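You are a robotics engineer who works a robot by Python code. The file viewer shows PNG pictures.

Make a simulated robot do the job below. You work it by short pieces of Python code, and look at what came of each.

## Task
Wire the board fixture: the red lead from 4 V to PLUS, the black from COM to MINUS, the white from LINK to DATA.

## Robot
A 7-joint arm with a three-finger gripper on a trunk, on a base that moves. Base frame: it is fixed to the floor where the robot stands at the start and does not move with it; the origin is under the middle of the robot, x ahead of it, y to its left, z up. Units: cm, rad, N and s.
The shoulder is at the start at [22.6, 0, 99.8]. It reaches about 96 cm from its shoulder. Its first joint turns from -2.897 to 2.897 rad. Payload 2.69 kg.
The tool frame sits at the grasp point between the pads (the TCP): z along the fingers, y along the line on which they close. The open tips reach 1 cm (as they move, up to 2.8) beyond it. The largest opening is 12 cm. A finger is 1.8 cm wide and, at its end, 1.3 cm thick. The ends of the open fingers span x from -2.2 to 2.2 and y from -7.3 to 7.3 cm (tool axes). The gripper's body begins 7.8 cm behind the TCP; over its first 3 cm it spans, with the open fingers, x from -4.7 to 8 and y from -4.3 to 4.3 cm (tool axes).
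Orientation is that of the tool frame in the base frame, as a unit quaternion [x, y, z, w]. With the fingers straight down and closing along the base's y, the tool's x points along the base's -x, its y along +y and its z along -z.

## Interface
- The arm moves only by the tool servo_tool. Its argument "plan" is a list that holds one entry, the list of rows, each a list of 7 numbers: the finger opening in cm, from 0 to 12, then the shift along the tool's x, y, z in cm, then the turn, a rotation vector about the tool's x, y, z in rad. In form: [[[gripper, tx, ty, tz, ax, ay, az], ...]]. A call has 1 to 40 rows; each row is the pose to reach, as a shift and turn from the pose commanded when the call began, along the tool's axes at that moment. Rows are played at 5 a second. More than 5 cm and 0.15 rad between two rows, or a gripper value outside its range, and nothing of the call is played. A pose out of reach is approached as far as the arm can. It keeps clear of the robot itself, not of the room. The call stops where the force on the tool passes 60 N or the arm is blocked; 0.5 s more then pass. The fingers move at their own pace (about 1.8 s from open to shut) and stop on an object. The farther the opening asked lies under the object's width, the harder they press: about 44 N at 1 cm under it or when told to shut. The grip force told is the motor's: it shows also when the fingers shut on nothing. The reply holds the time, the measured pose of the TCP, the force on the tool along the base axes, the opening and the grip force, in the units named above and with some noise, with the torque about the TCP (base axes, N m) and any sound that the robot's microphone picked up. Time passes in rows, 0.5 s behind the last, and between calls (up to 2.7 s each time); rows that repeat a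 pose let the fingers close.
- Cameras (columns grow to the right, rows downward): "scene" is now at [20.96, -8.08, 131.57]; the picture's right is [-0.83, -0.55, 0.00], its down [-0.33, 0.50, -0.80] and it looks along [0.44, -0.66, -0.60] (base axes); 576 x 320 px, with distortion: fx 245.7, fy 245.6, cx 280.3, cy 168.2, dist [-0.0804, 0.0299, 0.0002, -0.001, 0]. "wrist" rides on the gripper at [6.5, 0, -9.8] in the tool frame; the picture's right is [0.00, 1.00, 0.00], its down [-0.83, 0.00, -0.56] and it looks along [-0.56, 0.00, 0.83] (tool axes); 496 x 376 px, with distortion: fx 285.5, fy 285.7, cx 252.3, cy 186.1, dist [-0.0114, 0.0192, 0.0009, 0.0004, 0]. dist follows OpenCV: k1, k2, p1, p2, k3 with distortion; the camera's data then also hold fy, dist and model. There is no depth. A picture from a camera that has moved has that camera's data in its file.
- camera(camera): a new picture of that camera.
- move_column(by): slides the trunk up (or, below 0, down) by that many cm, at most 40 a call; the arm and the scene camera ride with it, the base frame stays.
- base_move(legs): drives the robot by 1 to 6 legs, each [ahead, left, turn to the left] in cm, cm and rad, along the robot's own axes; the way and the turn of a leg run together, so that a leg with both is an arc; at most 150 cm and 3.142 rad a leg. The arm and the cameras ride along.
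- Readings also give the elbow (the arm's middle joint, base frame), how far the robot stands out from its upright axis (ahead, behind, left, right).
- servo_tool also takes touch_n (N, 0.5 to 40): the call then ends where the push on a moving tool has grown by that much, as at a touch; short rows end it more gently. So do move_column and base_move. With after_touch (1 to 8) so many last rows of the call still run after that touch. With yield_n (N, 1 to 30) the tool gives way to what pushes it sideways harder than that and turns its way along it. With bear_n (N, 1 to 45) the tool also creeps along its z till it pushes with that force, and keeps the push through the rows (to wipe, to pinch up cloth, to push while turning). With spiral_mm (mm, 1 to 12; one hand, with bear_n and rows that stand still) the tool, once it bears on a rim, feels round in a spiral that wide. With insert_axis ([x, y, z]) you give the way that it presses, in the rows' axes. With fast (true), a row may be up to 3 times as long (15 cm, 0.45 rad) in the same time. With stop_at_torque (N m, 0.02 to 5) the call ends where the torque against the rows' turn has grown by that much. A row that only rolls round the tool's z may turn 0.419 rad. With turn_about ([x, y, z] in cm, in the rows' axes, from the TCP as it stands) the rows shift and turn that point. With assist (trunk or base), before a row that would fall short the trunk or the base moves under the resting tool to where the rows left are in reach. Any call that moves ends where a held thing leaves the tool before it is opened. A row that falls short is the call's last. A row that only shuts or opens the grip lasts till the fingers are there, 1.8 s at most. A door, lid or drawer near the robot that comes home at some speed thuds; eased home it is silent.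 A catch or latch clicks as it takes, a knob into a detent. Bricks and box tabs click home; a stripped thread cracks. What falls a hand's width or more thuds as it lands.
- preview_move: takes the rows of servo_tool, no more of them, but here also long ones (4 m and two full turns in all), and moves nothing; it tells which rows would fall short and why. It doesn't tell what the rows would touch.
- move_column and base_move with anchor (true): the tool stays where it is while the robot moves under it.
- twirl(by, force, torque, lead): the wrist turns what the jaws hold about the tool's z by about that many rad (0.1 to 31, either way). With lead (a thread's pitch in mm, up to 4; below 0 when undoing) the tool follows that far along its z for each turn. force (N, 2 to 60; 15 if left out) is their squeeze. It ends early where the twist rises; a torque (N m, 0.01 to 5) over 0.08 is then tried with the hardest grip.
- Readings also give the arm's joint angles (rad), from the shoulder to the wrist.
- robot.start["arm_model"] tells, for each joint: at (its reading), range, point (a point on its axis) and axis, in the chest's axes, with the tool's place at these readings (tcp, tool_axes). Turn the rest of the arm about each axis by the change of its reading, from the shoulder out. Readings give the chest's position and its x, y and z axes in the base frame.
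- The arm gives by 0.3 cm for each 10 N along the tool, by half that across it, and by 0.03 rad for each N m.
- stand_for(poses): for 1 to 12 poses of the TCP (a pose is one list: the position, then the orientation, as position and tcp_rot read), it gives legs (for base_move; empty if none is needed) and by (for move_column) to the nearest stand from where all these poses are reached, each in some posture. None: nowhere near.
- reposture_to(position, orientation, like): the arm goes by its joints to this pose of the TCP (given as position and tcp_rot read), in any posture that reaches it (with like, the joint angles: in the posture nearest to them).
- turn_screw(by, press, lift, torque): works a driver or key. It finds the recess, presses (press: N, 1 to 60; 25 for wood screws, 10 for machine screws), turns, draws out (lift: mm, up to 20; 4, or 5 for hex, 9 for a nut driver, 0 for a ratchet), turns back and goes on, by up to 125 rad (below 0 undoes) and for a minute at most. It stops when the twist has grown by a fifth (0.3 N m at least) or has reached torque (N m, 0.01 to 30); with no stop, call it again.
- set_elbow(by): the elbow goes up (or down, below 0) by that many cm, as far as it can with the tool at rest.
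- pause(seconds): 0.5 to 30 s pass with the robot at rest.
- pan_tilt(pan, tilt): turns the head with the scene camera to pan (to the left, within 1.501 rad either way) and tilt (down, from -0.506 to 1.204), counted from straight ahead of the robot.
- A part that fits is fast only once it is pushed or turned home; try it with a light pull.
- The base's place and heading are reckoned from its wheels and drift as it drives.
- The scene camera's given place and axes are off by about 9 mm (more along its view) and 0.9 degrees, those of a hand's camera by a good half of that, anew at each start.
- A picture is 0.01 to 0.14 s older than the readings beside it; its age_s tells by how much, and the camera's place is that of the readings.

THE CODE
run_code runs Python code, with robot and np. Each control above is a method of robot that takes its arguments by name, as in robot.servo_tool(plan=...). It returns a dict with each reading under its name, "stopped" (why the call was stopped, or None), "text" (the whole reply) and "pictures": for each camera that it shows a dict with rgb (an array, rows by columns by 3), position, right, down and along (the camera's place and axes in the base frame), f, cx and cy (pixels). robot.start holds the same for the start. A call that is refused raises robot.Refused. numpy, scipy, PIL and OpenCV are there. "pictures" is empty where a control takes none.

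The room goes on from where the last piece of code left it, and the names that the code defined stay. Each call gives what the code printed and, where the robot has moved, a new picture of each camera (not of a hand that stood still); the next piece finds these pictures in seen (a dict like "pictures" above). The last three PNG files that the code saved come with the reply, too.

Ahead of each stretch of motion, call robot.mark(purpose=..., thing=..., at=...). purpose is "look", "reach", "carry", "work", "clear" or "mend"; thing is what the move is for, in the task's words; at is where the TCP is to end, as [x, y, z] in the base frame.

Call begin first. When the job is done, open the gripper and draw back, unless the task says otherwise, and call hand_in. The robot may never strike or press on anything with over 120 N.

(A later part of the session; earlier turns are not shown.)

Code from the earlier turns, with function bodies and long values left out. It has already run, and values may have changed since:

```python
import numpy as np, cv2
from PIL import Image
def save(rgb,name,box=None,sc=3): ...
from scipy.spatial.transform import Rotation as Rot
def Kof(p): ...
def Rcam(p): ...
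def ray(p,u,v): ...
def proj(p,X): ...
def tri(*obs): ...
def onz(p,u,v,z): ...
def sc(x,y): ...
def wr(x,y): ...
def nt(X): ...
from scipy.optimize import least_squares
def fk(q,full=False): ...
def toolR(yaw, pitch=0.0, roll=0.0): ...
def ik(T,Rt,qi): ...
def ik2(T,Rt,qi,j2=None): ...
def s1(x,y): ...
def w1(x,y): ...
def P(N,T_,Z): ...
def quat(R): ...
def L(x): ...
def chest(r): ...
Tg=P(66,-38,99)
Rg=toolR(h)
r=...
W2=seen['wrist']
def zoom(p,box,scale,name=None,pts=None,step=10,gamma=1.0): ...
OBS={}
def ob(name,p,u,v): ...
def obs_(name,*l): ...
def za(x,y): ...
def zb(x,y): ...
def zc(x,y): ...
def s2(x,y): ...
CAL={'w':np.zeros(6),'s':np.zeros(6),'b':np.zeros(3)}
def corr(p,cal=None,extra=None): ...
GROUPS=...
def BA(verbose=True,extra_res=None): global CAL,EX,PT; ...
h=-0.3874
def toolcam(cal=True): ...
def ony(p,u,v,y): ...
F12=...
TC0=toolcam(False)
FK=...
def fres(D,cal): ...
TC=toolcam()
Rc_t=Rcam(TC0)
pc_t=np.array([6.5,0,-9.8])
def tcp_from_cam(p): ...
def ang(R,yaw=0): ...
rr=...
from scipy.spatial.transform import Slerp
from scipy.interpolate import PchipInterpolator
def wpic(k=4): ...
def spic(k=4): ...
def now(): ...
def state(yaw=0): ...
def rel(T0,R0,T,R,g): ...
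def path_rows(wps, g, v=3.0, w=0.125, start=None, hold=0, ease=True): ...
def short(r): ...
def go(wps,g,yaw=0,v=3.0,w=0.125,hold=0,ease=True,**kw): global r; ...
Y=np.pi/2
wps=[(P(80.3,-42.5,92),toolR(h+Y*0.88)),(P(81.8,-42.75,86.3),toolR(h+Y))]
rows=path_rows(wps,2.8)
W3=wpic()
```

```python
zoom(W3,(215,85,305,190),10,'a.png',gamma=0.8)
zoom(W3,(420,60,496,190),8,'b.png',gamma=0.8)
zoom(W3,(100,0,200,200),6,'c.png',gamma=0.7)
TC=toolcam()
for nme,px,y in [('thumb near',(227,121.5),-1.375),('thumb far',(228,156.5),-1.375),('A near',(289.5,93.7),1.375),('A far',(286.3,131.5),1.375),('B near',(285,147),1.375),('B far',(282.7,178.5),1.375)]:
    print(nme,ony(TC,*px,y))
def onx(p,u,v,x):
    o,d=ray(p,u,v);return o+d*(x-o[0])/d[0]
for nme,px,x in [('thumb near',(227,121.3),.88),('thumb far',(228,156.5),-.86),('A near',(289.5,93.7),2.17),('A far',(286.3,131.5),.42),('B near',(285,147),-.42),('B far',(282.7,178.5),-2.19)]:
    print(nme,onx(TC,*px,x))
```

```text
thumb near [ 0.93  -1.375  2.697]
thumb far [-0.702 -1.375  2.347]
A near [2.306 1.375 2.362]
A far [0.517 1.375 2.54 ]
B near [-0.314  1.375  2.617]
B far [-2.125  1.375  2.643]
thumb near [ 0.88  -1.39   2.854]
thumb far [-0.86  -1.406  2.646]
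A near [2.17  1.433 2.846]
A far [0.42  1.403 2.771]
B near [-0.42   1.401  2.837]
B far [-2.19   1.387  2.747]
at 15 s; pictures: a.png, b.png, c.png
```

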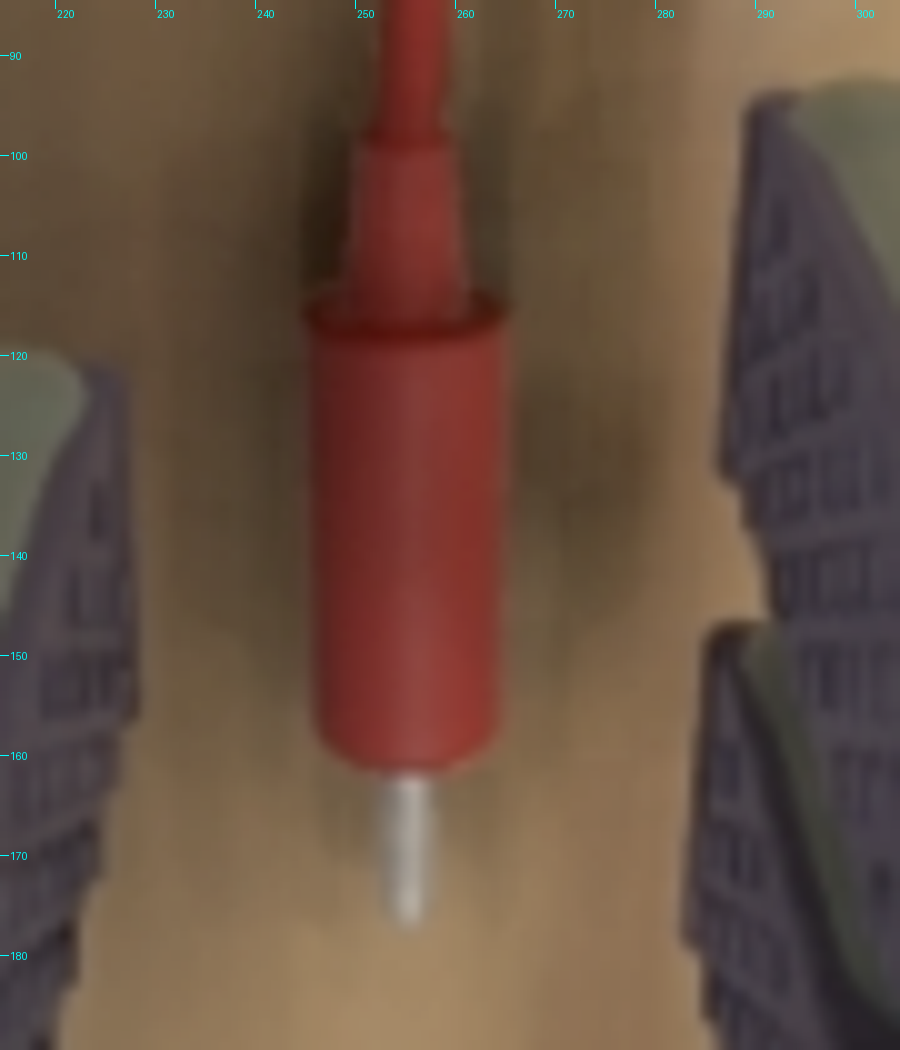

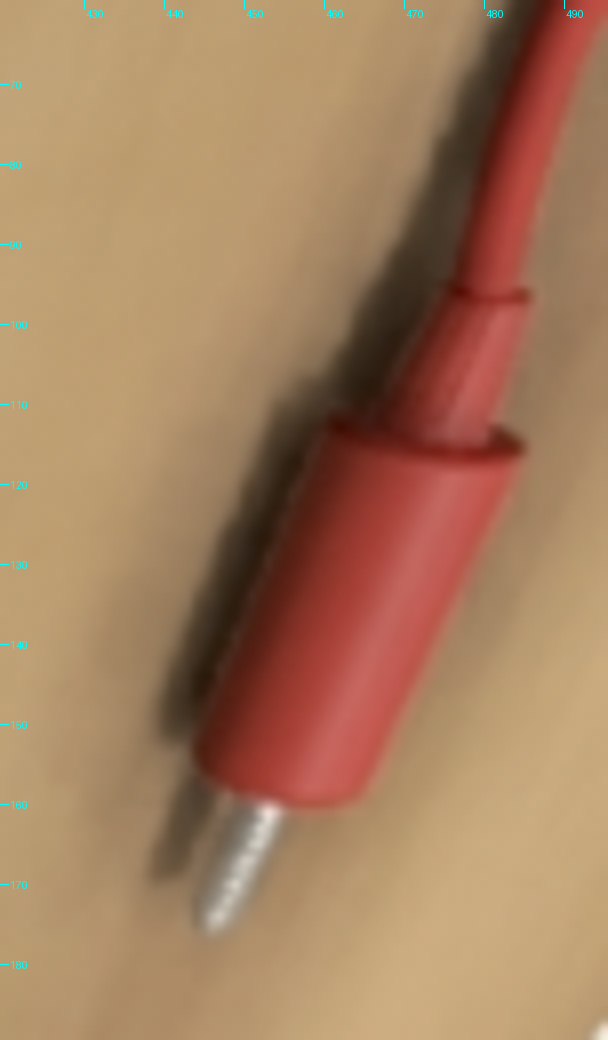

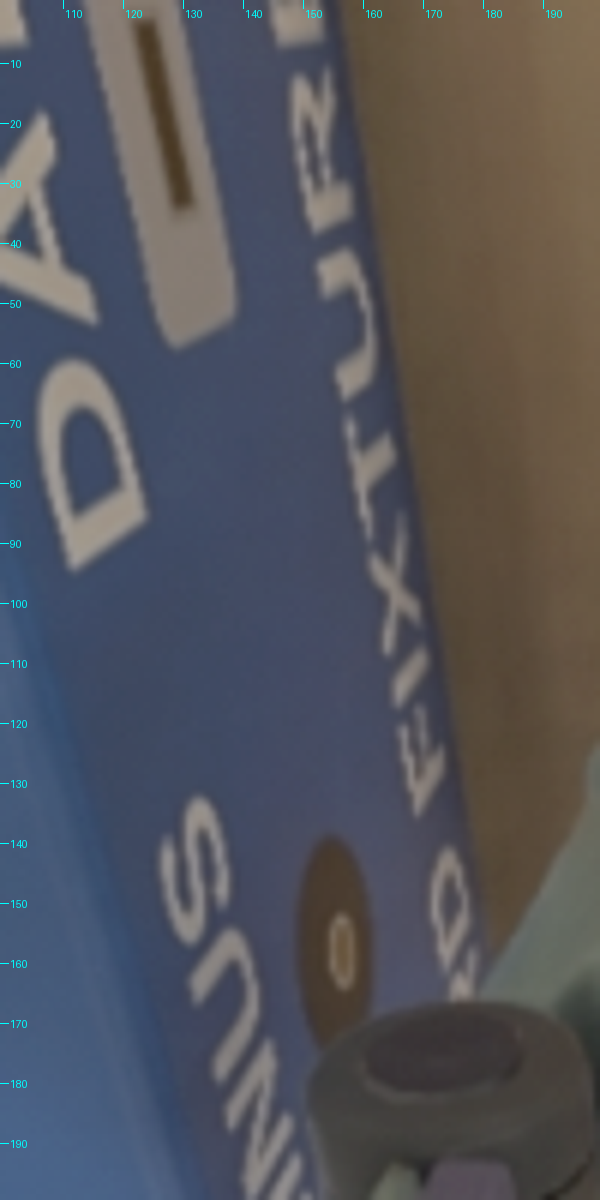

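```python
ob('MINUS',W3,156.3,157.7);ob('DATA',W3,126.8,19.0)
ob('red1',W3,255.1,136.3);ob('red2',W3,462.8,135.2)
obs_('r1tip',za(920,231),(W3,255.5,176.8),w1(1087,549))
obs_('r2tip',zc(437,201),(W3,445.8,175.7))
obs_('b2tip',zb(139,512),(W3,208.3,261.7))
obs_('r1rear',za(640,229),(W3,255,114.5))
obs_('r2rear',zc(138,193),(W3,472.3,113.3))
GROUPS[1]=(['red1','red2','blk1','blk2','r1tip','r2tip','b2tip','r1rear','r2rear'],2,0.05)
BA(extra_res=fres);print(EX[id(W3)],EX[id(W2)])
```

```text
cal {'w': array([-0.124,  0.669,  0.32 , -0.   , -0.005, -0.006]), 's': array([ 0.1  , -0.239,  1.431,  0.001,  0.006,  0.004]), 'b': array([ 0.008, -0.742,  0.004])}
sd [0.032 0.073 0.097 0.002 0.002 0.002]
rms [0.27, 0.21, 0.17, 0.17, 0.18, 0.12, 0.17]
12V [ 86.413 -17.627  84.228] [0.151 0.1   0.159]
4V [ 86.437 -22.202  84.218] [0.141 0.09  0.16 ]
COM [ 86.465 -27.22   84.224] [0.131 0.084 0.16 ]
PLUS [ 86.47  -37.132  84.23 ] [0.117 0.082 0.161]
MINUS [ 86.455 -42.394  84.227] [0.076 0.058 0.153]
DATA [ 86.451 -48.121  84.227] [0.068 0.057 0.158]
red1 [ 81.707 -41.776  80.434] [0.059 0.056 0.15 ]
red2 [ 69.343 -41.86   80.423] [0.057 0.058 0.146]
blk1 [ 73.02  -28.342  80.436] [0.084 0.075 0.153]
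blk2 [ 85.344 -27.966  80.428] [0.119 0.088 0.154]
wB [ 78.587 -22.105  80.418] [0.151 0.088 0.205]
fixBL [ 86.431 -34.245  79.994] [0.13  0.076 0.179]
fixBR [ 86.581 -50.975  79.944] [0.11  0.094 0.175]
supTR [ 86.452 -30.069  88.198] [0.276 0.09  0.256]
LINK [ 86.564 -63.916  84.215] [0.167 0.115 0.16 ]
CHARGE [ 86.567 -58.493  84.218] [0.162 0.109 0.16 ]
fixTR [ 86.607 -50.954  87.485] [0.117 0.112 0.172]
fixTL [ 86.446 -34.246  87.507] [0.148 0.081 0.18 ]
flashBL [ 86.565 -55.739  79.973] [0.178 0.115 0.187]
flashBR [ 86.628 -66.562  79.988] [0.191 0.131 0.189]
r1tip [ 81.671 -38.913  80.422] [0.063 0.061 0.151]
r2tip [ 69.322 -39.057  80.468] [0.057 0.062 0.148]
b2tip [ 85.474 -30.768  80.439] [0.089 0.082 0.152]
r1rear [ 81.726 -43.155  80.455] [0.058 0.055 0.152]
r2rear [ 69.381 -43.229  80.443] [0.059 0.058 0.146]
[ 0.007 -0.006 -0.003 -0.    -0.     0.   ] [-0.015  0.012  0.004  0.001  0.001 -0.   ]
at 15 s; pictures: none, as the robot has not moved
```

```python
rows=path_rows([(P(81.71,-42.74,82.88),toolR(h+Y))],2.8,v=1.0)
last=list(rows[-1]);last[0]=0.0
r=robot.servo_tool(plan=[rows+[rows[-1],last,last]]);short(r);state(Y)
W4=wpic();zoom(W4,(195,70,315,230),7,'a.png',gamma=0.75)
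```

```text
t 17.2 stop None F(n,t,z) [-1.077 -0.007  1.2  ] M [-0.002 -0.022 -0.02 ] gap 1.21 gf 43.4 q [-0.962, 1.833, 1.569, 1.967, -1.813, -1.464, -2.529] base [-3.38, -44.87, -0.353]
  > mean force: [-0.01, 0.17, 0.03]
  > joints allow a turn about the tool's z of: [5.585, -0.524]
tcp [ 81.514 -42.575  82.826] ang [-0.004 -0.005 -0.   ]
at 17 s; pictures: scene, wrist, a.png
```

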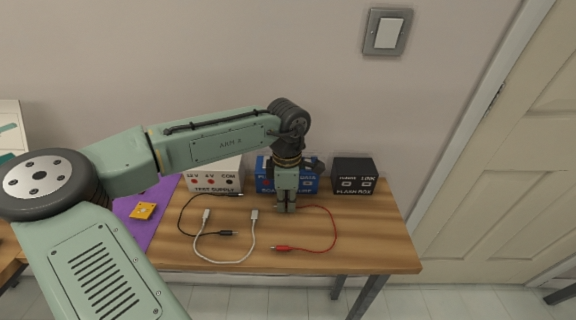

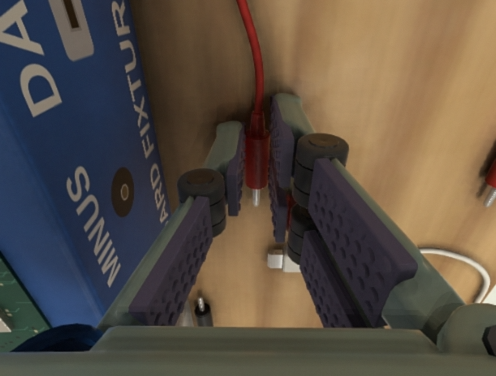

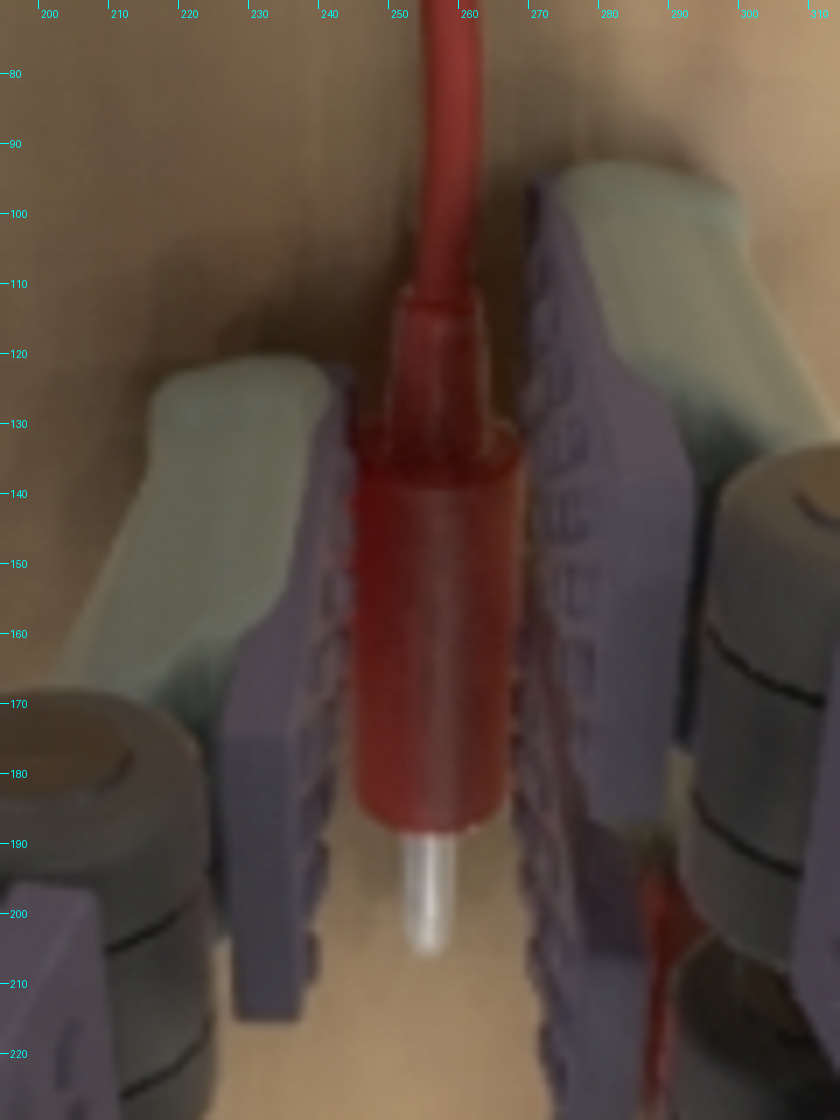

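```python
TC=toolcam()
for nme,px in [('tip',(255.7,206)),('front top edge',(256,188.3)),('rear',(257.3,134.5))]:
    print(nme,[onz(TC,*px,z) for z in (2.38,1.83)])
def app(c,row): return c[0]+c[1]@np.array(row[1:4]),c[1]@Rot.from_rotvec(row[4:7]).as_matrix()
c1=app((Tg,Rg),rel(*tcp_from_cam(W2),P(81.8,-42.75,86.3),toolR(h+Y),0));print(nt(c1[0]),ang(c1[1],Y),nt(W3['T']),ang(W3['R'],Y))
c2=app(c1,rows[-1]);print(nt(c2[0]),ang(c2[1],Y),nt(W4['T']),ang(W4['R'],Y))
zoom(W4,(50,0,170,240),5,'a.png',gamma=0.7)
C4=corr(W4);print(proj(C4,PT['MINUS']),proj(C4,PT['DATA']),proj(C4,PT['r1tip']),proj(C4,PT['r2tip']))
```

```text
tip [array([-3.729, -0.012,  2.38 ]), array([-3.304, -0.017,  1.83 ])]
front top edge [array([-2.57 , -0.006,  2.38 ]), array([-2.197, -0.012,  1.83 ])]
rear [array([0.432, 0.025, 2.38 ]), array([0.671, 0.019, 1.83 ])]
[ 81.75  -42.912  86.416] [-0.     0.001 -0.007] [ 81.661 -43.057  86.39 ] [ 0.006  0.005 -0.003]
[ 81.814 -42.617  82.905] [-0.006 -0.004 -0.004] [ 81.514 -42.575  82.826] [-0.004 -0.005 -0.   ]
[[121.768 191.139]] [[64.793  5.054]] [[253.267 205.013]] [[485.185 205.67 ]]
at 17 s; pictures: a.png
```

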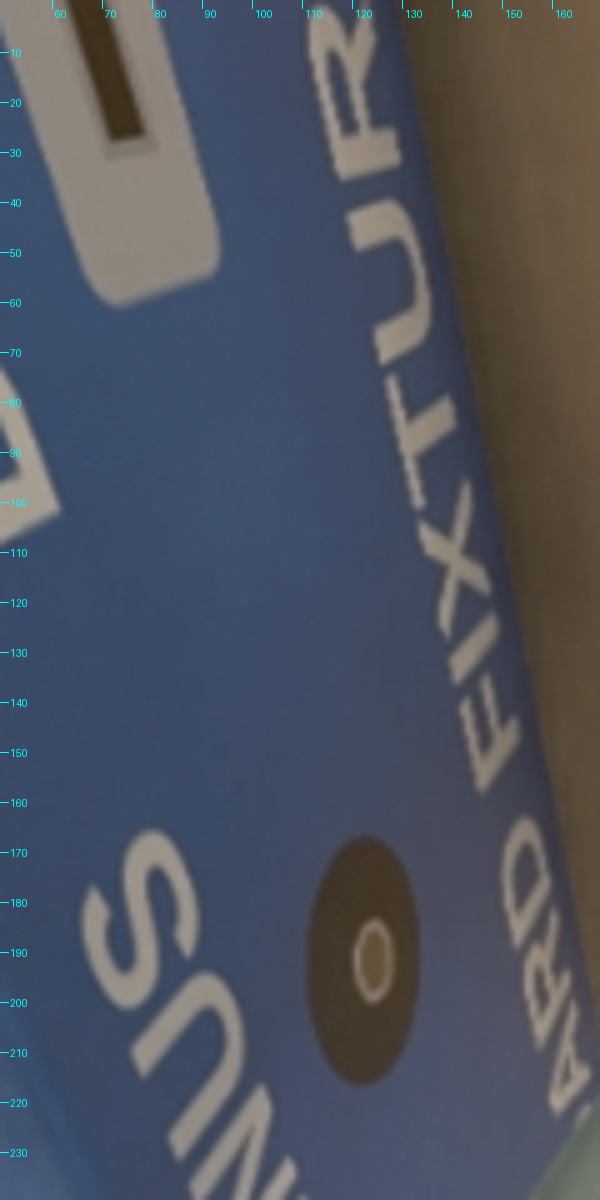

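```python
print(nt(np.array(r['position'])),ang(Rot.from_quat(r['tcp_rot']).as_matrix(),Y))
ob('MINUS',W4,124.2,191.5)
CMD=c2
def go(wps,g,yaw=0,v=3.0,w=0.125,hold=0,ease=True,tail=(),**kw):
    # absolute targets against the tracked commanded pose
    global r,CMD
    rows=path_rows(wps,g,v,w,start=CMD,hold=hold,ease=ease)
    for gg in tail: rows.append([float(gg)]+rows[-1][1:])
    r=robot.servo_tool(plan=[rows],**kw);short(r)
    CMD=app(CMD,rows[-1]) if not r['stopped'] else now()
    print('cmd',nt(CMD[0]),ang(CMD[1],yaw));state(yaw);print('read',nt(np.array(r['position'])),ang(Rot.from_quat(r['tcp_rot']).as_matrix(),yaw));return r
robot.mark(purpose='carry',thing='red lead to PLUS',at=L(P(81.5,-37.13,86.65)))
go([(P(81.2,-42.3,85),toolR(h+Y*0.9)),(P(80.2,-38.8,86.7),toolR(h+Y*0.35)),(P(81.5,-37.13,86.7),toolR(h))],0.0,0,hold=1)
W5=wpic();zoom(W5,(195,100,315,260),7,'a.png',gamma=0.75)
```

```text
[ 81.737 -42.695  82.89 ] [-0.006 -0.006 -0.002]
t 20.6 stop None F(n,t,z) [-1.245  0.14   1.1  ] M [-0.007 -0.035 -0.02 ] gap 1.21 gf 43.9 q [-1.065, 1.733, 1.405, 1.93, -1.785, -1.667, -0.86] base [-3.38, -44.87, -0.353]
  > joints allow a turn about the tool's z of: [3.84, -2.269]
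cmd [ 81.5  -37.13  86.7 ] [ 0.  0. -0.]
tcp [ 81.326 -37.069  86.737] ang [-0.003  0.002  0.007]
read [ 81.506 -36.968  86.73 ] [-0.002 -0.     0.001]
at 21 s; pictures: scene, wrist, a.png
```

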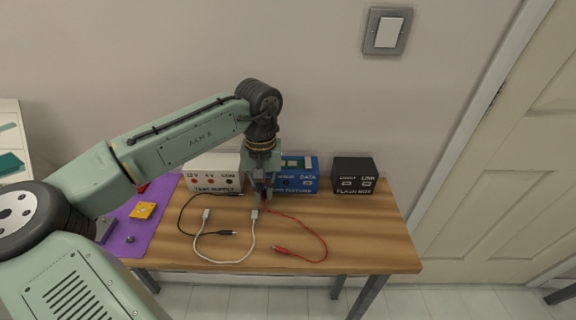

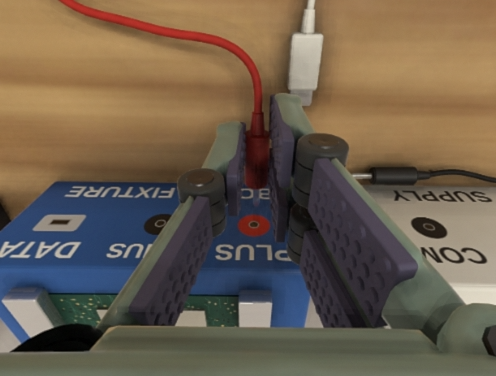

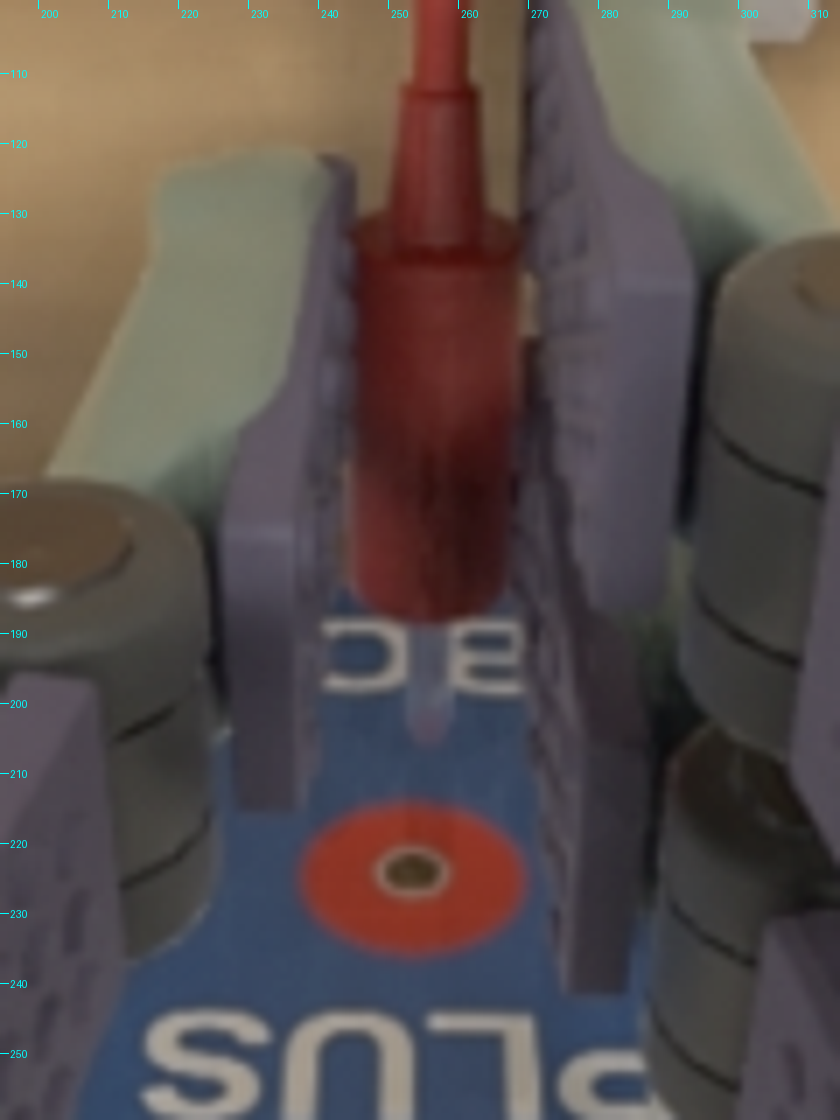

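```python
zoom(W5,(20,165,180,290),8,'a.png',gamma=0.8)
zoom(W5,(330,155,496,275),8,'b.png',gamma=0.8)
zoom(W5,(260,0,350,120),8,'c.png',gamma=0.9)
C5=corr(W5)
for k in ['DATA','MINUS','PLUS','COM','fixBR','fixTR','fixTL','supTR','blk2','b2tip']: print(k,proj(C5,PT[k]))
```

```text
DATA [[ 63.246 221.363]]
MINUS [[162.543 222.799]]
PLUS [[254.075 224.358]]
COM [[427.173 226.81 ]]
fixBR [[ 57.783 182.242]]
fixTR [[-35.046 268.262]]
fixTL [[314.16  270.562]]
supTR [[408.301 284.233]]
blk2 [[393.054 175.267]]
b2tip [[350.377 176.407]]
at 21 s; pictures: a.png, b.png, c.png
```

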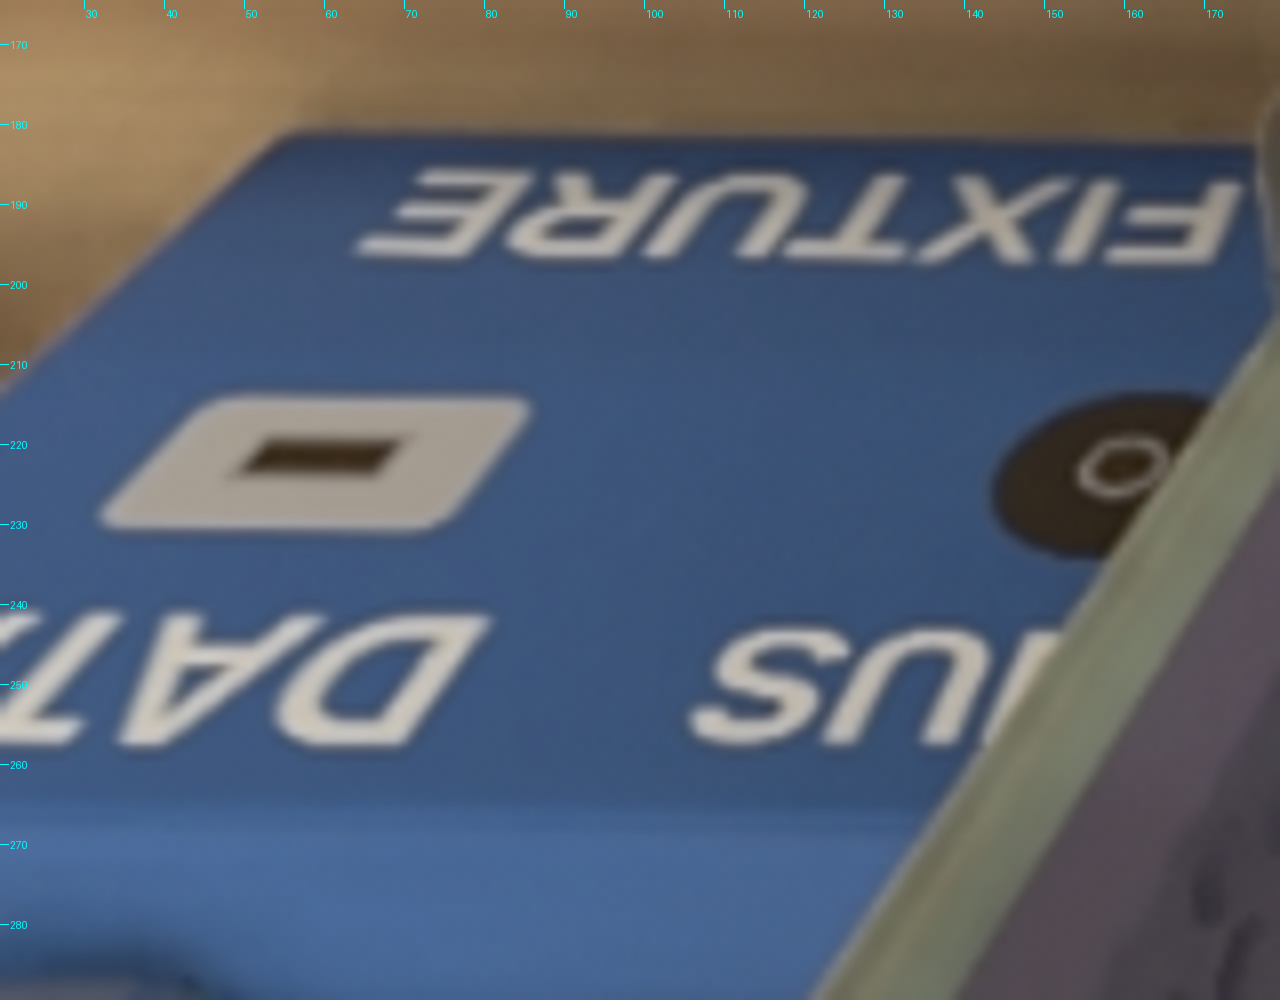

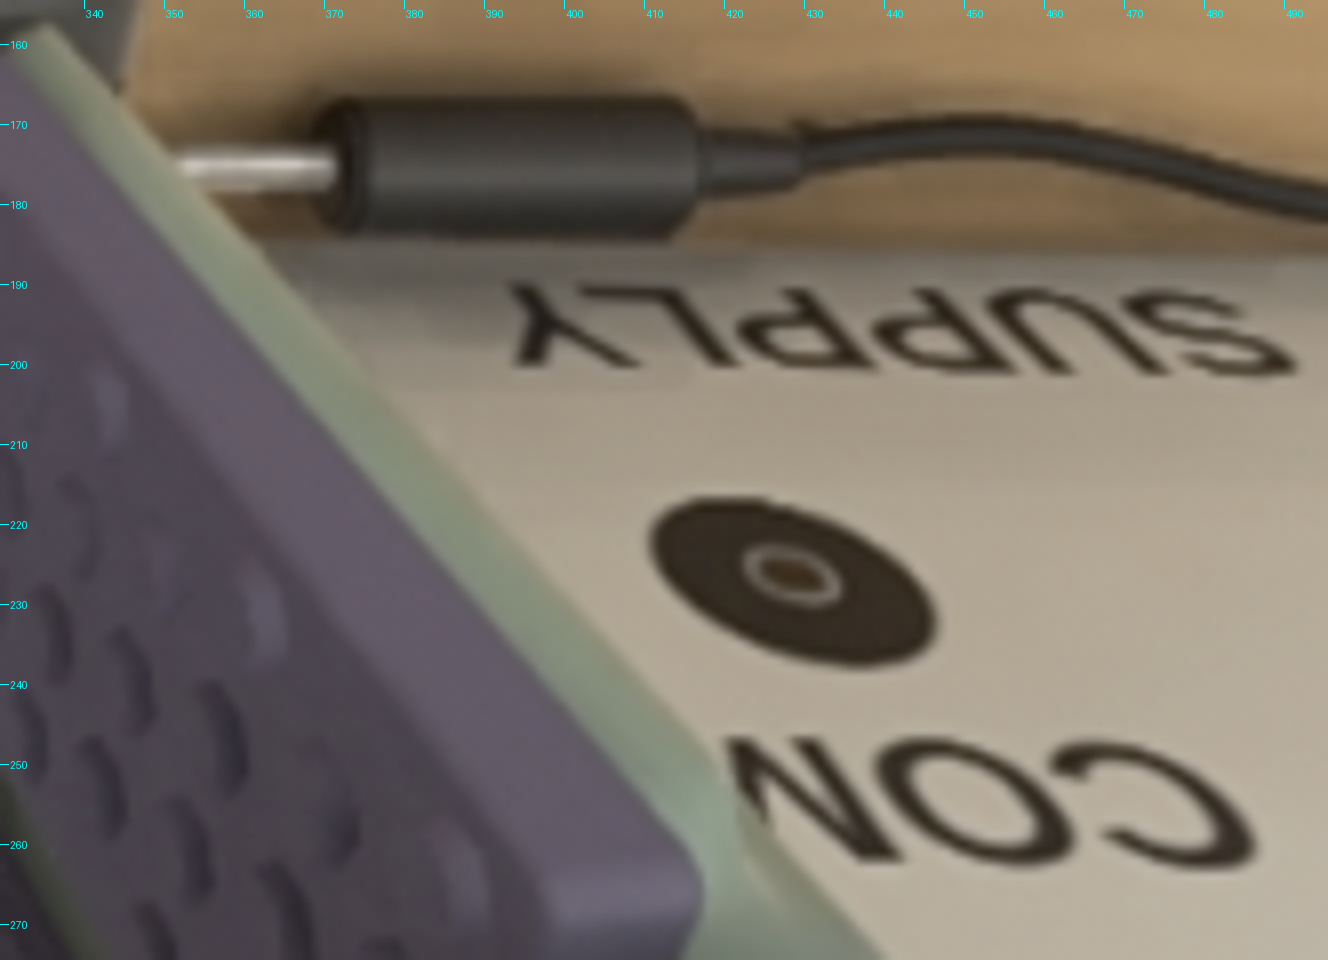

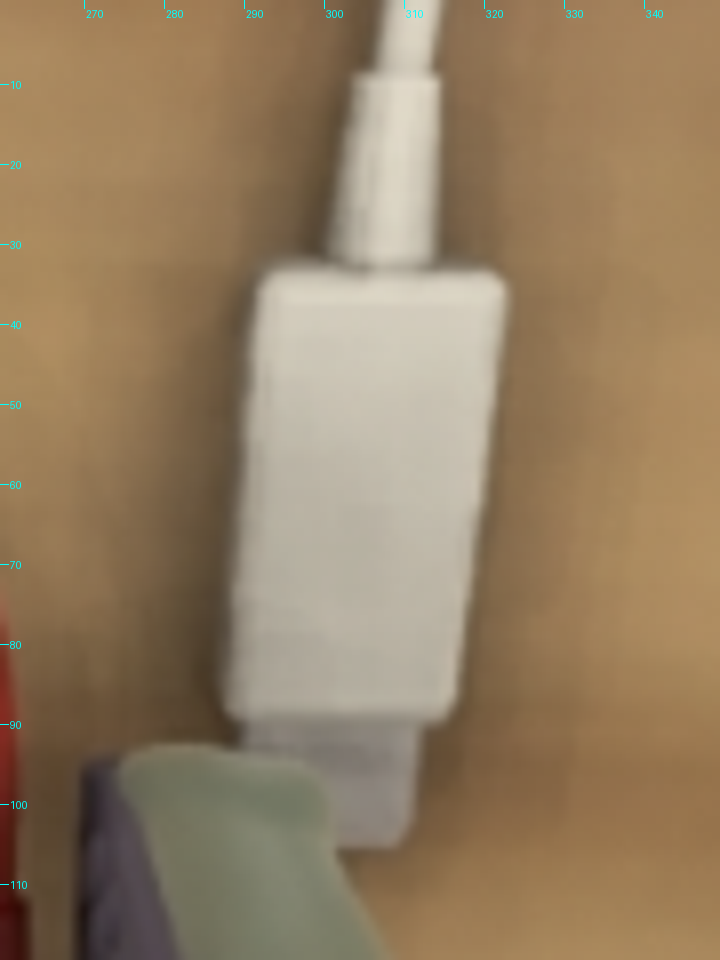

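```python
import inspect
for k,px in [('PLUS',(253.4,224.1)),('MINUS',(159.8,222.7)),('DATA',(59.6,221.5)),('COM',(428.4,226.3)),('blk2',(393.5,175.3))]: ob(k,W5,*px)
def BA(verbose=True,extra_res=fres,show=None):
    global CAL,PT,EX
    names=[k for k in OBS if len(OBS[k])>1];pics=[]
    for k in names:
        for o in OBS[k]:
            if not any(o[0] is x for x in pics): pics.append(o[0])
    idx={id(p):i for i,p in enumerate(pics)}
    by=[[] for _ in pics]
    for j,k in enumerate(names):
        for o in OBS[k]:
            nn=cv2.undistortPoints(np.array([[[o[1],o[2]]]],float),Kof(o[0]),np.array(o[0]['dist'],float))[0,0]
            by[idx[id(o[0])]].append((j,nn[0],nn[1]))
    by=[np.array(b) for b in by]
    X0=np.array([tri(*[(corr(o[0]),o[1],o[2]) for o in OBS[k]])[0] for k in names])
    npic=len(pics)
    def un(x): return {'w':x[:6],'s':x[6:12],'b':x[12:15]},x[15:15+6*npic].reshape(-1,6),x[15+6*npic:].reshape(-1,3)
    def f(x,parts=False):
        cal,ex,X=un(x);res=[];pr=[]
        for i,p in enumerate(pics):
            q=corr(p,cal,ex[i]);Xc=(X[by[i][:,0].astype(int)]-q['position'])@Rcam(q)
            e=(Xc[:,:2]/Xc[:,2:]-by[i][:,1:])*p['f'];pr.append(e);res.append(e.ravel()/0.35)
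        if parts: return pr
        res+= [cal['w'][:3]/0.35,cal['w'][3:]/0.006,cal['s'][:3]/0.6,cal['s'][3:]/0.01,cal['b']/[1,1,.02],(ex/[.08,.08,.08,.003,.003,.003]).ravel()]
        D=dict(zip(names,X))
        for g,ax,sg in GROUPS:
            z=np.array([D[k][ax] for k in g if k in D]);res.append((z-z.mean())/sg)
        res.append((D['fixTL']-D['fixBL'])[:2]/.1);res.append((D['fixTR']-D['fixBR'])[:2]/.1)
        S_=np.array([nt(D[k]) for k in GROUPS[0][0]]);res.append((S_[:,0]-np.polyval(np.polyfit(S_[:,1],S_[:,0],1),S_[:,1]))/0.04)
        if extra_res: res.append(extra_res(D,cal))
        return np.concatenate(res)
    x0=np.r_[CAL['w'],CAL['s'],CAL['b'],np.concatenate([EX.get(id(p),np.zeros(6)) for p in pics]),X0.ravel()]
    R_=least_squares(f,x0,loss='soft_l1',f_scale=2.)
    CAL,ex,X=un(R_.x);PT=dict(zip(names,X));EX={id(p):ex[i] for i,p in enumerate(pics)}
    sd=np.sqrt(np.diag(np.linalg.inv(R_.jac.T@R_.jac)));cs,_,xs=un(sd)
    if verbose:
        print('cal',CAL['w'],'sd',cs['w'])
        print('rms',[round(float(np.sqrt((e**2).mean())),2) for e in f(R_.x,True)])
        for k,x_,s_ in zip(names,X,xs):
            if show is None or k in show: print(k,nt(x_),s_)
GROUPS[0]=(GROUPS[0][0],2,0.02)
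BA()
def best(p): return corr(p,CAL,EX.get(id(p)))
def tool_of(p):
    q=best(p);TC=toolcam();Rt=Rcam(q)@Rcam(TC).T;return q['position']-Rt@TC['position'],Rt
for p,yw in ((W2,0),(W3,Y),(W4,Y),(W5,0)):
    T_,R_=tool_of(p);print(nt(T_),ang(R_,yw))
T_,R_=tool_of(W4);print('tip in tool (W4)',R_.T@(PT['r1tip']-T_))
T_,R_=tool_of(W5);print('PLUS in tool',R_.T@(PT['PLUS']-T_))
TC=toolcam();print([onz(TC,255.7,206,z) for z in (2.3,2.4,2.5)])
```

```text
cal [-0.133  0.668  0.323 -0.001 -0.004 -0.007] sd [0.034 0.073 0.097 0.002 0.002 0.002]
rms [0.28, 0.2, 0.17, 0.16, 0.08, 0.18, 0.11, 0.02, 0.15]
12V [ 86.298 -17.668  84.313] [0.127 0.101 0.142]
4V [ 86.315 -22.24   84.31 ] [0.113 0.089 0.142]
COM [ 86.329 -27.25   84.312] [0.097 0.077 0.142]
PLUS [ 86.36  -37.132  84.314] [0.077 0.059 0.142]
MINUS [ 86.371 -42.428  84.31 ] [0.069 0.055 0.14 ]
DATA [ 86.378 -48.127  84.312] [0.07  0.06  0.142]
red1 [ 81.647 -41.793  80.482] [0.065 0.056 0.148]
red2 [ 69.282 -41.882  80.463] [0.06  0.061 0.148]
blk1 [ 72.951 -28.365  80.488] [0.082 0.077 0.153]
blk2 [ 85.304 -27.969  80.475] [0.1   0.076 0.151]
wB [ 78.495 -22.139  80.498] [0.127 0.091 0.176]
fixBL [ 86.347 -34.261  80.066] [0.116 0.07  0.165]
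fixBR [ 86.509 -50.985  80.013] [0.099 0.08  0.16 ]
supTR [ 86.356 -30.087  88.269] [0.21  0.081 0.207]
LINK [ 86.445 -63.908  84.31 ] [0.111 0.088 0.142]
CHARGE [ 86.431 -58.496  84.311] [0.1   0.083 0.142]
fixTR [ 86.55  -50.966  87.535] [0.109 0.1   0.16 ]
fixTL [ 86.37  -34.259  87.567] [0.138 0.075 0.168]
flashBL [ 86.474 -55.745  80.055] [0.145 0.092 0.171]
flashBR [ 86.537 -66.551  80.083] [0.164 0.107 0.173]
r1tip [ 81.608 -38.928  80.465] [0.068 0.059 0.149]
r2tip [ 69.263 -39.083  80.524] [0.061 0.064 0.151]
b2tip [ 85.397 -30.788  80.487] [0.091 0.077 0.152]
r1rear [ 81.666 -43.173  80.515] [0.064 0.056 0.151]
r2rear [ 69.323 -43.251  80.487] [0.062 0.062 0.149]
[ 66.545 -36.798  98.92 ] [-0.    -0.     0.024]
[ 81.621 -43.076  86.411] [ 0.006  0.005 -0.003]
[ 81.553 -42.583  82.839] [-0.004 -0.005 -0.001]
[ 81.378 -37.034  86.656] [-0.003  0.002  0.008]
tip in tool (W4) [-3.664 -0.04   2.36 ]
PLUS in tool [-4.987 -0.131  2.33 ]
[array([-3.672, -0.009,  2.3  ]), array([-3.749, -0.008,  2.4  ]), array([-3.827, -0.007,  2.5  ])]
at 21 s; pictures: none, as the robot has not moved
```

```python
def step(d,g=0.0,rv=(0,0,0),N=3,hold=0,yaw=0,tail=(),**kw):
    global r,CMD
    rows=[[float(g)]+L(np.array(d,float)*(i+1)/N)+L(np.array(rv,float)*(i+1)/N) for i in range(N)];rows+=[rows[-1]]*hold
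    for gg in tail: rows.append([float(gg)]+rows[-1][1:])
    r=robot.servo_tool(plan=[rows],**kw);short(r)
    free=not r['stopped'] and not any(k in kw for k in ('bear_n','yield_n'))
    CMD=app(CMD,rows[-1]) if free else (np.array(r['position']),CMD[1])
    print('cmd',nt(CMD[0]),'read',nt(np.array(r['position'])),ang(Rot.from_quat(r['tcp_rot']).as_matrix(),yaw));return r
robot.mark(purpose='work',thing='red lead into PLUS',at=L(P(84.1,-37.25,86.73)))
step([-1.05,-0.12,-0.03],N=3)
W6=wpic()
step([0,0,0],N=3,bear_n=15,spiral_mm=3,insert_axis=[-1,0,0])
W7=wpic()
a=zoom(W6,(215,120,295,240),7,gamma=0.7);b=zoom(W7,(215,120,295,240),7,gamma=0.7)
def side(ims,name):
    W_=sum(i.width for i in ims);H_=max(i.height for i in ims);o=Image.new('RGB',(W_,H_));x=0
    for i in ims: o.paste(i,(x,0));x+=i.width
    o.save(name)
side([a,b],'a.png')
```

```text
t 21.6 stop None F(n,t,z) [-0.984  0.03   0.2  ] M [-0.011  0.028  0.05 ] gap 1.21 gf 43.9 q [-1.037, 1.731, 1.408, 1.892, -1.778, -1.67, -0.846] base [-3.38, -44.87, -0.353]
  > joints allow a turn about the tool's z of: [3.84, -2.269]
cmd [ 82.55 -37.25  86.73] read [ 82.676 -37.322  86.75 ] [-0.002 -0.     0.001]
t 26.2 stop stopped in row 3: it sank and bears again, or is held from two sides; the commanded pose is now the measured one F(n,t,z) [-4.079  1.792  2.   ] M [ 0.06  -0.094  0.09 ] gap 1.21 gf 44.1 q [-0.972, 1.735, 1.428, 1.787, -1.792, -1.717, -0.819] base [-3.36, -44.88, -0.353]
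  > mean force: [-4.57, 3.12, 0.64]
  > joints allow a turn about the tool's z of: [3.84, -2.269]
  > the tool went since the first touch: [0.87, -0.39, 0.14]
  > heard: snap
  > stopped in row 3: it sank and bears again, or is held from two sides; the commanded pose is now the measured one
cmd [ 84.306 -37.133  86.84 ] read [ 84.306 -37.133  86.84 ] [0.012 0.051 0.009]
at 26 s; pictures: scene, wrist, a.png
```

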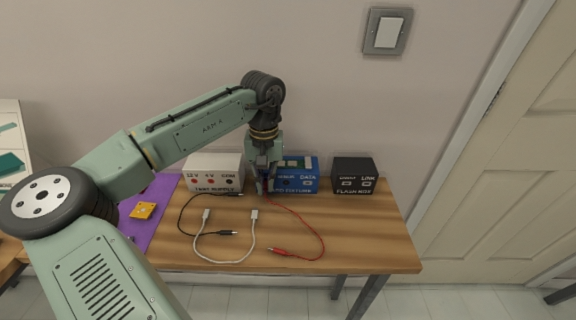

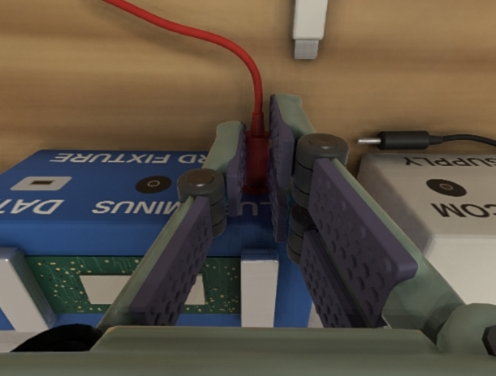

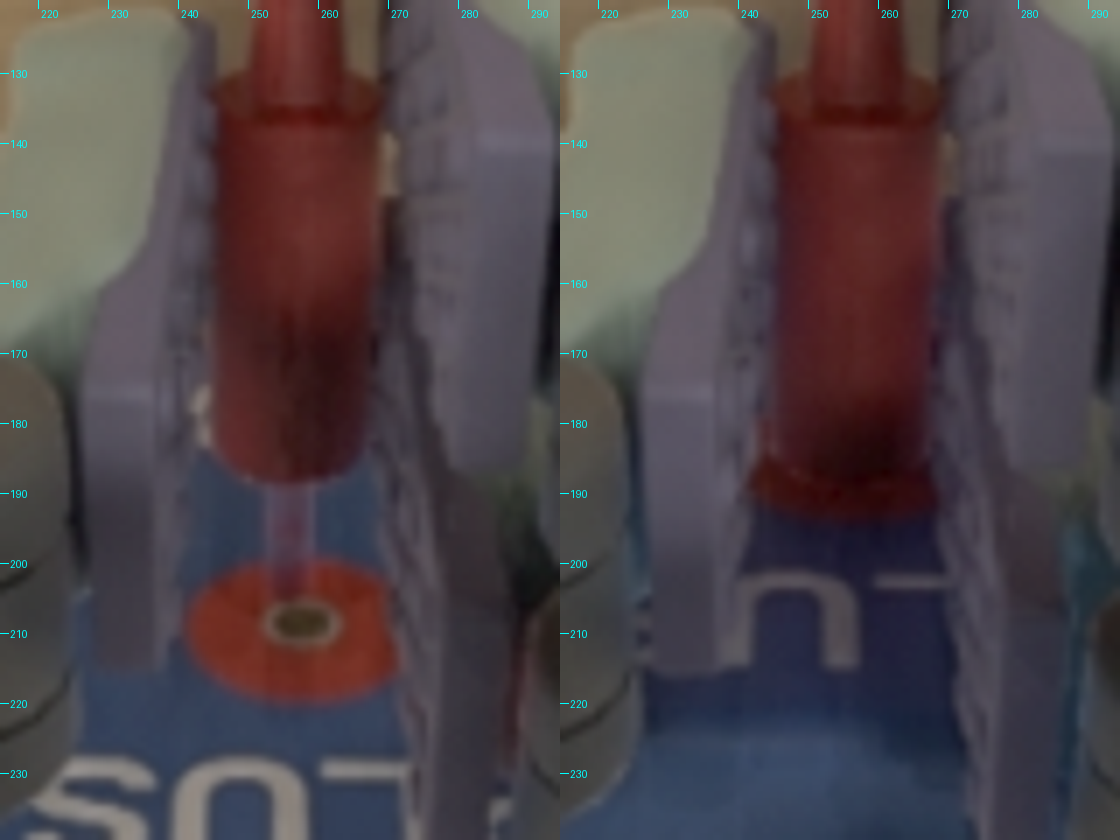

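```python
C7=corr(W7)
pts=np.array([proj(C7,PT[k])[0] for k in ['DATA','MINUS','PLUS','COM','fixBR','fixTR','fixTL','supTR','blk2','b2tip']]);print(pts)
zoom(W7,(0,100,496,300),3,'a.png',pts=pts,step=20,gamma=0.8)
CMD=(np.array(r['position']),Rot.from_quat(r['tcp_rot']).as_matrix())
step([0.25,0,0],N=5,hold=2,touch_n=8)
W8=wpic();side([zoom(W7,(215,120,295,240),7,gamma=0.7),zoom(W8,(215,120,295,240),7,gamma=0.7)],'b.png')
```

```text
[[ 41.664 181.744]
 [153.755 182.71 ]
 [256.885 183.642]
 [447.17  185.271]
 [ 39.466 149.44 ]
 [-80.747 224.4  ]
 [326.993 223.981]
 [435.202 235.751]
 [404.691 138.959]
 [358.943 139.814]]
t 27.7 stop None F(n,t,z) [4.987 1.279 2.2  ] M [ 0.057 -0.193  0.03 ] gap 1.21 gf 43.8 q [-0.977, 1.735, 1.426, 1.798, -1.785, -1.714, -0.826] base [-3.37, -44.87, -0.353]
  > mean force: [5.68, -0.1, 2.07]
  > joints allow a turn about the tool's z of: [3.84, -2.269]
cmd [ 84.056 -37.135  86.853] read [ 84.282 -37.153  86.82 ] [0.014 0.044 0.013]
at 28 s; pictures: scene, wrist, a.png, b.png
```

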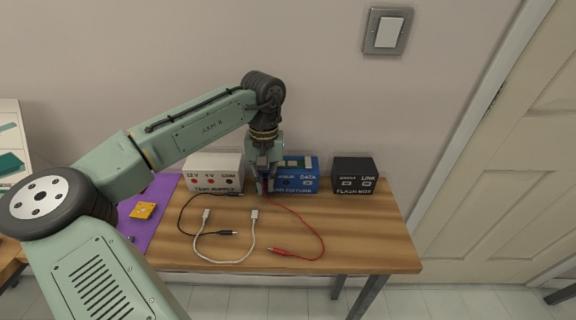

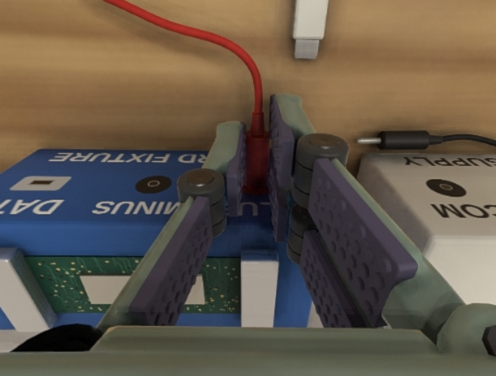

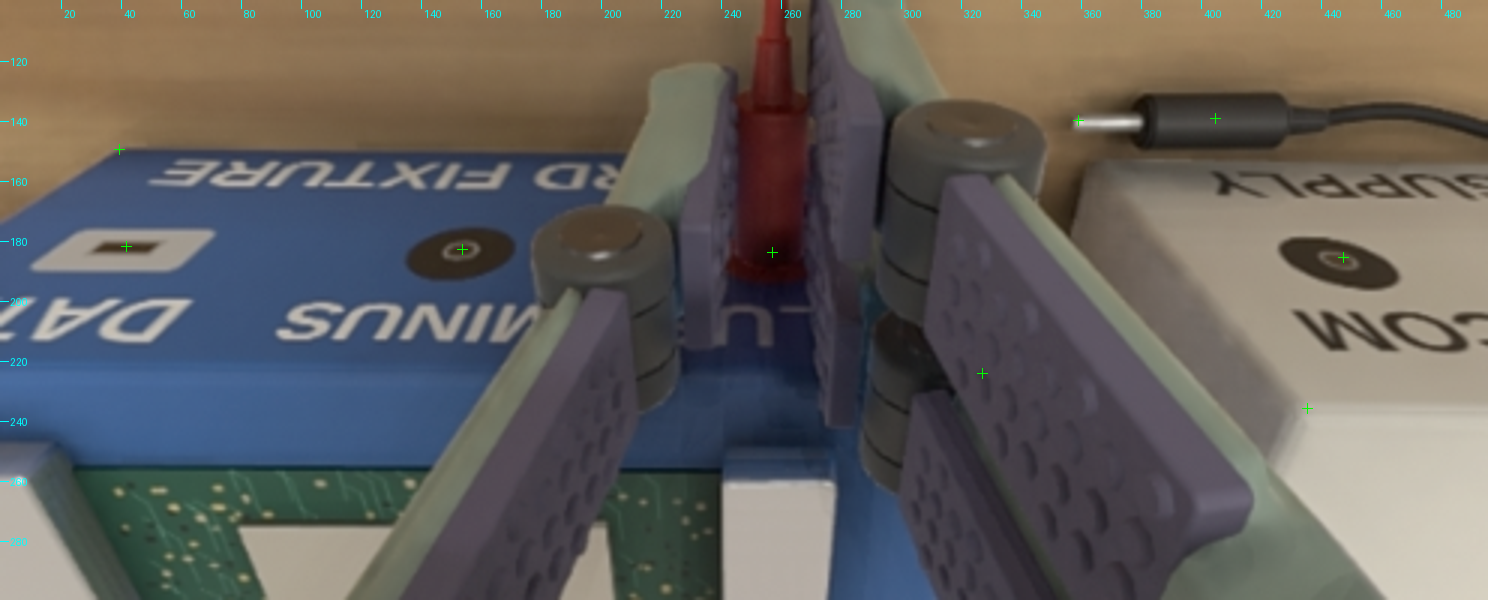

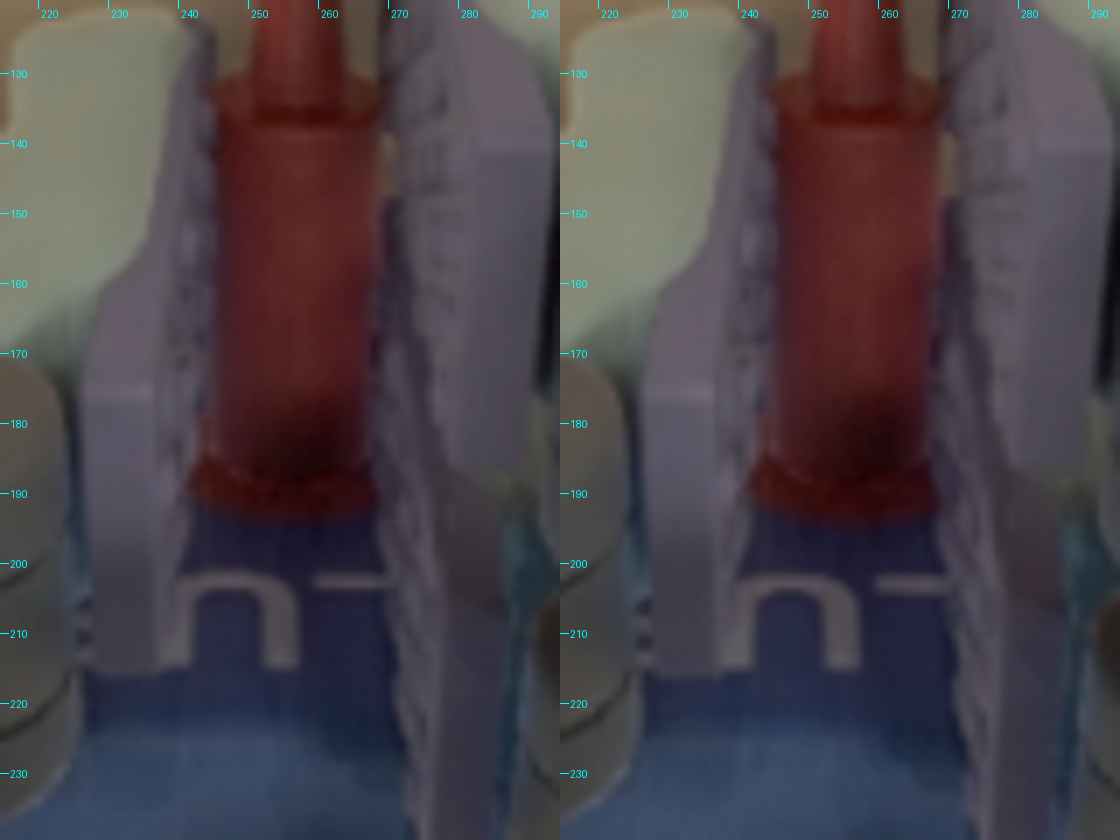

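```python
S8=spic();zoom(S8,(165,150,345,280),8,'a.png',gamma=0.9)
zoom(W5,(0,0,300,130),4,'b.png',step=20)
CS=corr(S8);C5=best(W5)
```

```text
at 28 s; pictures: a.png, b.png
```

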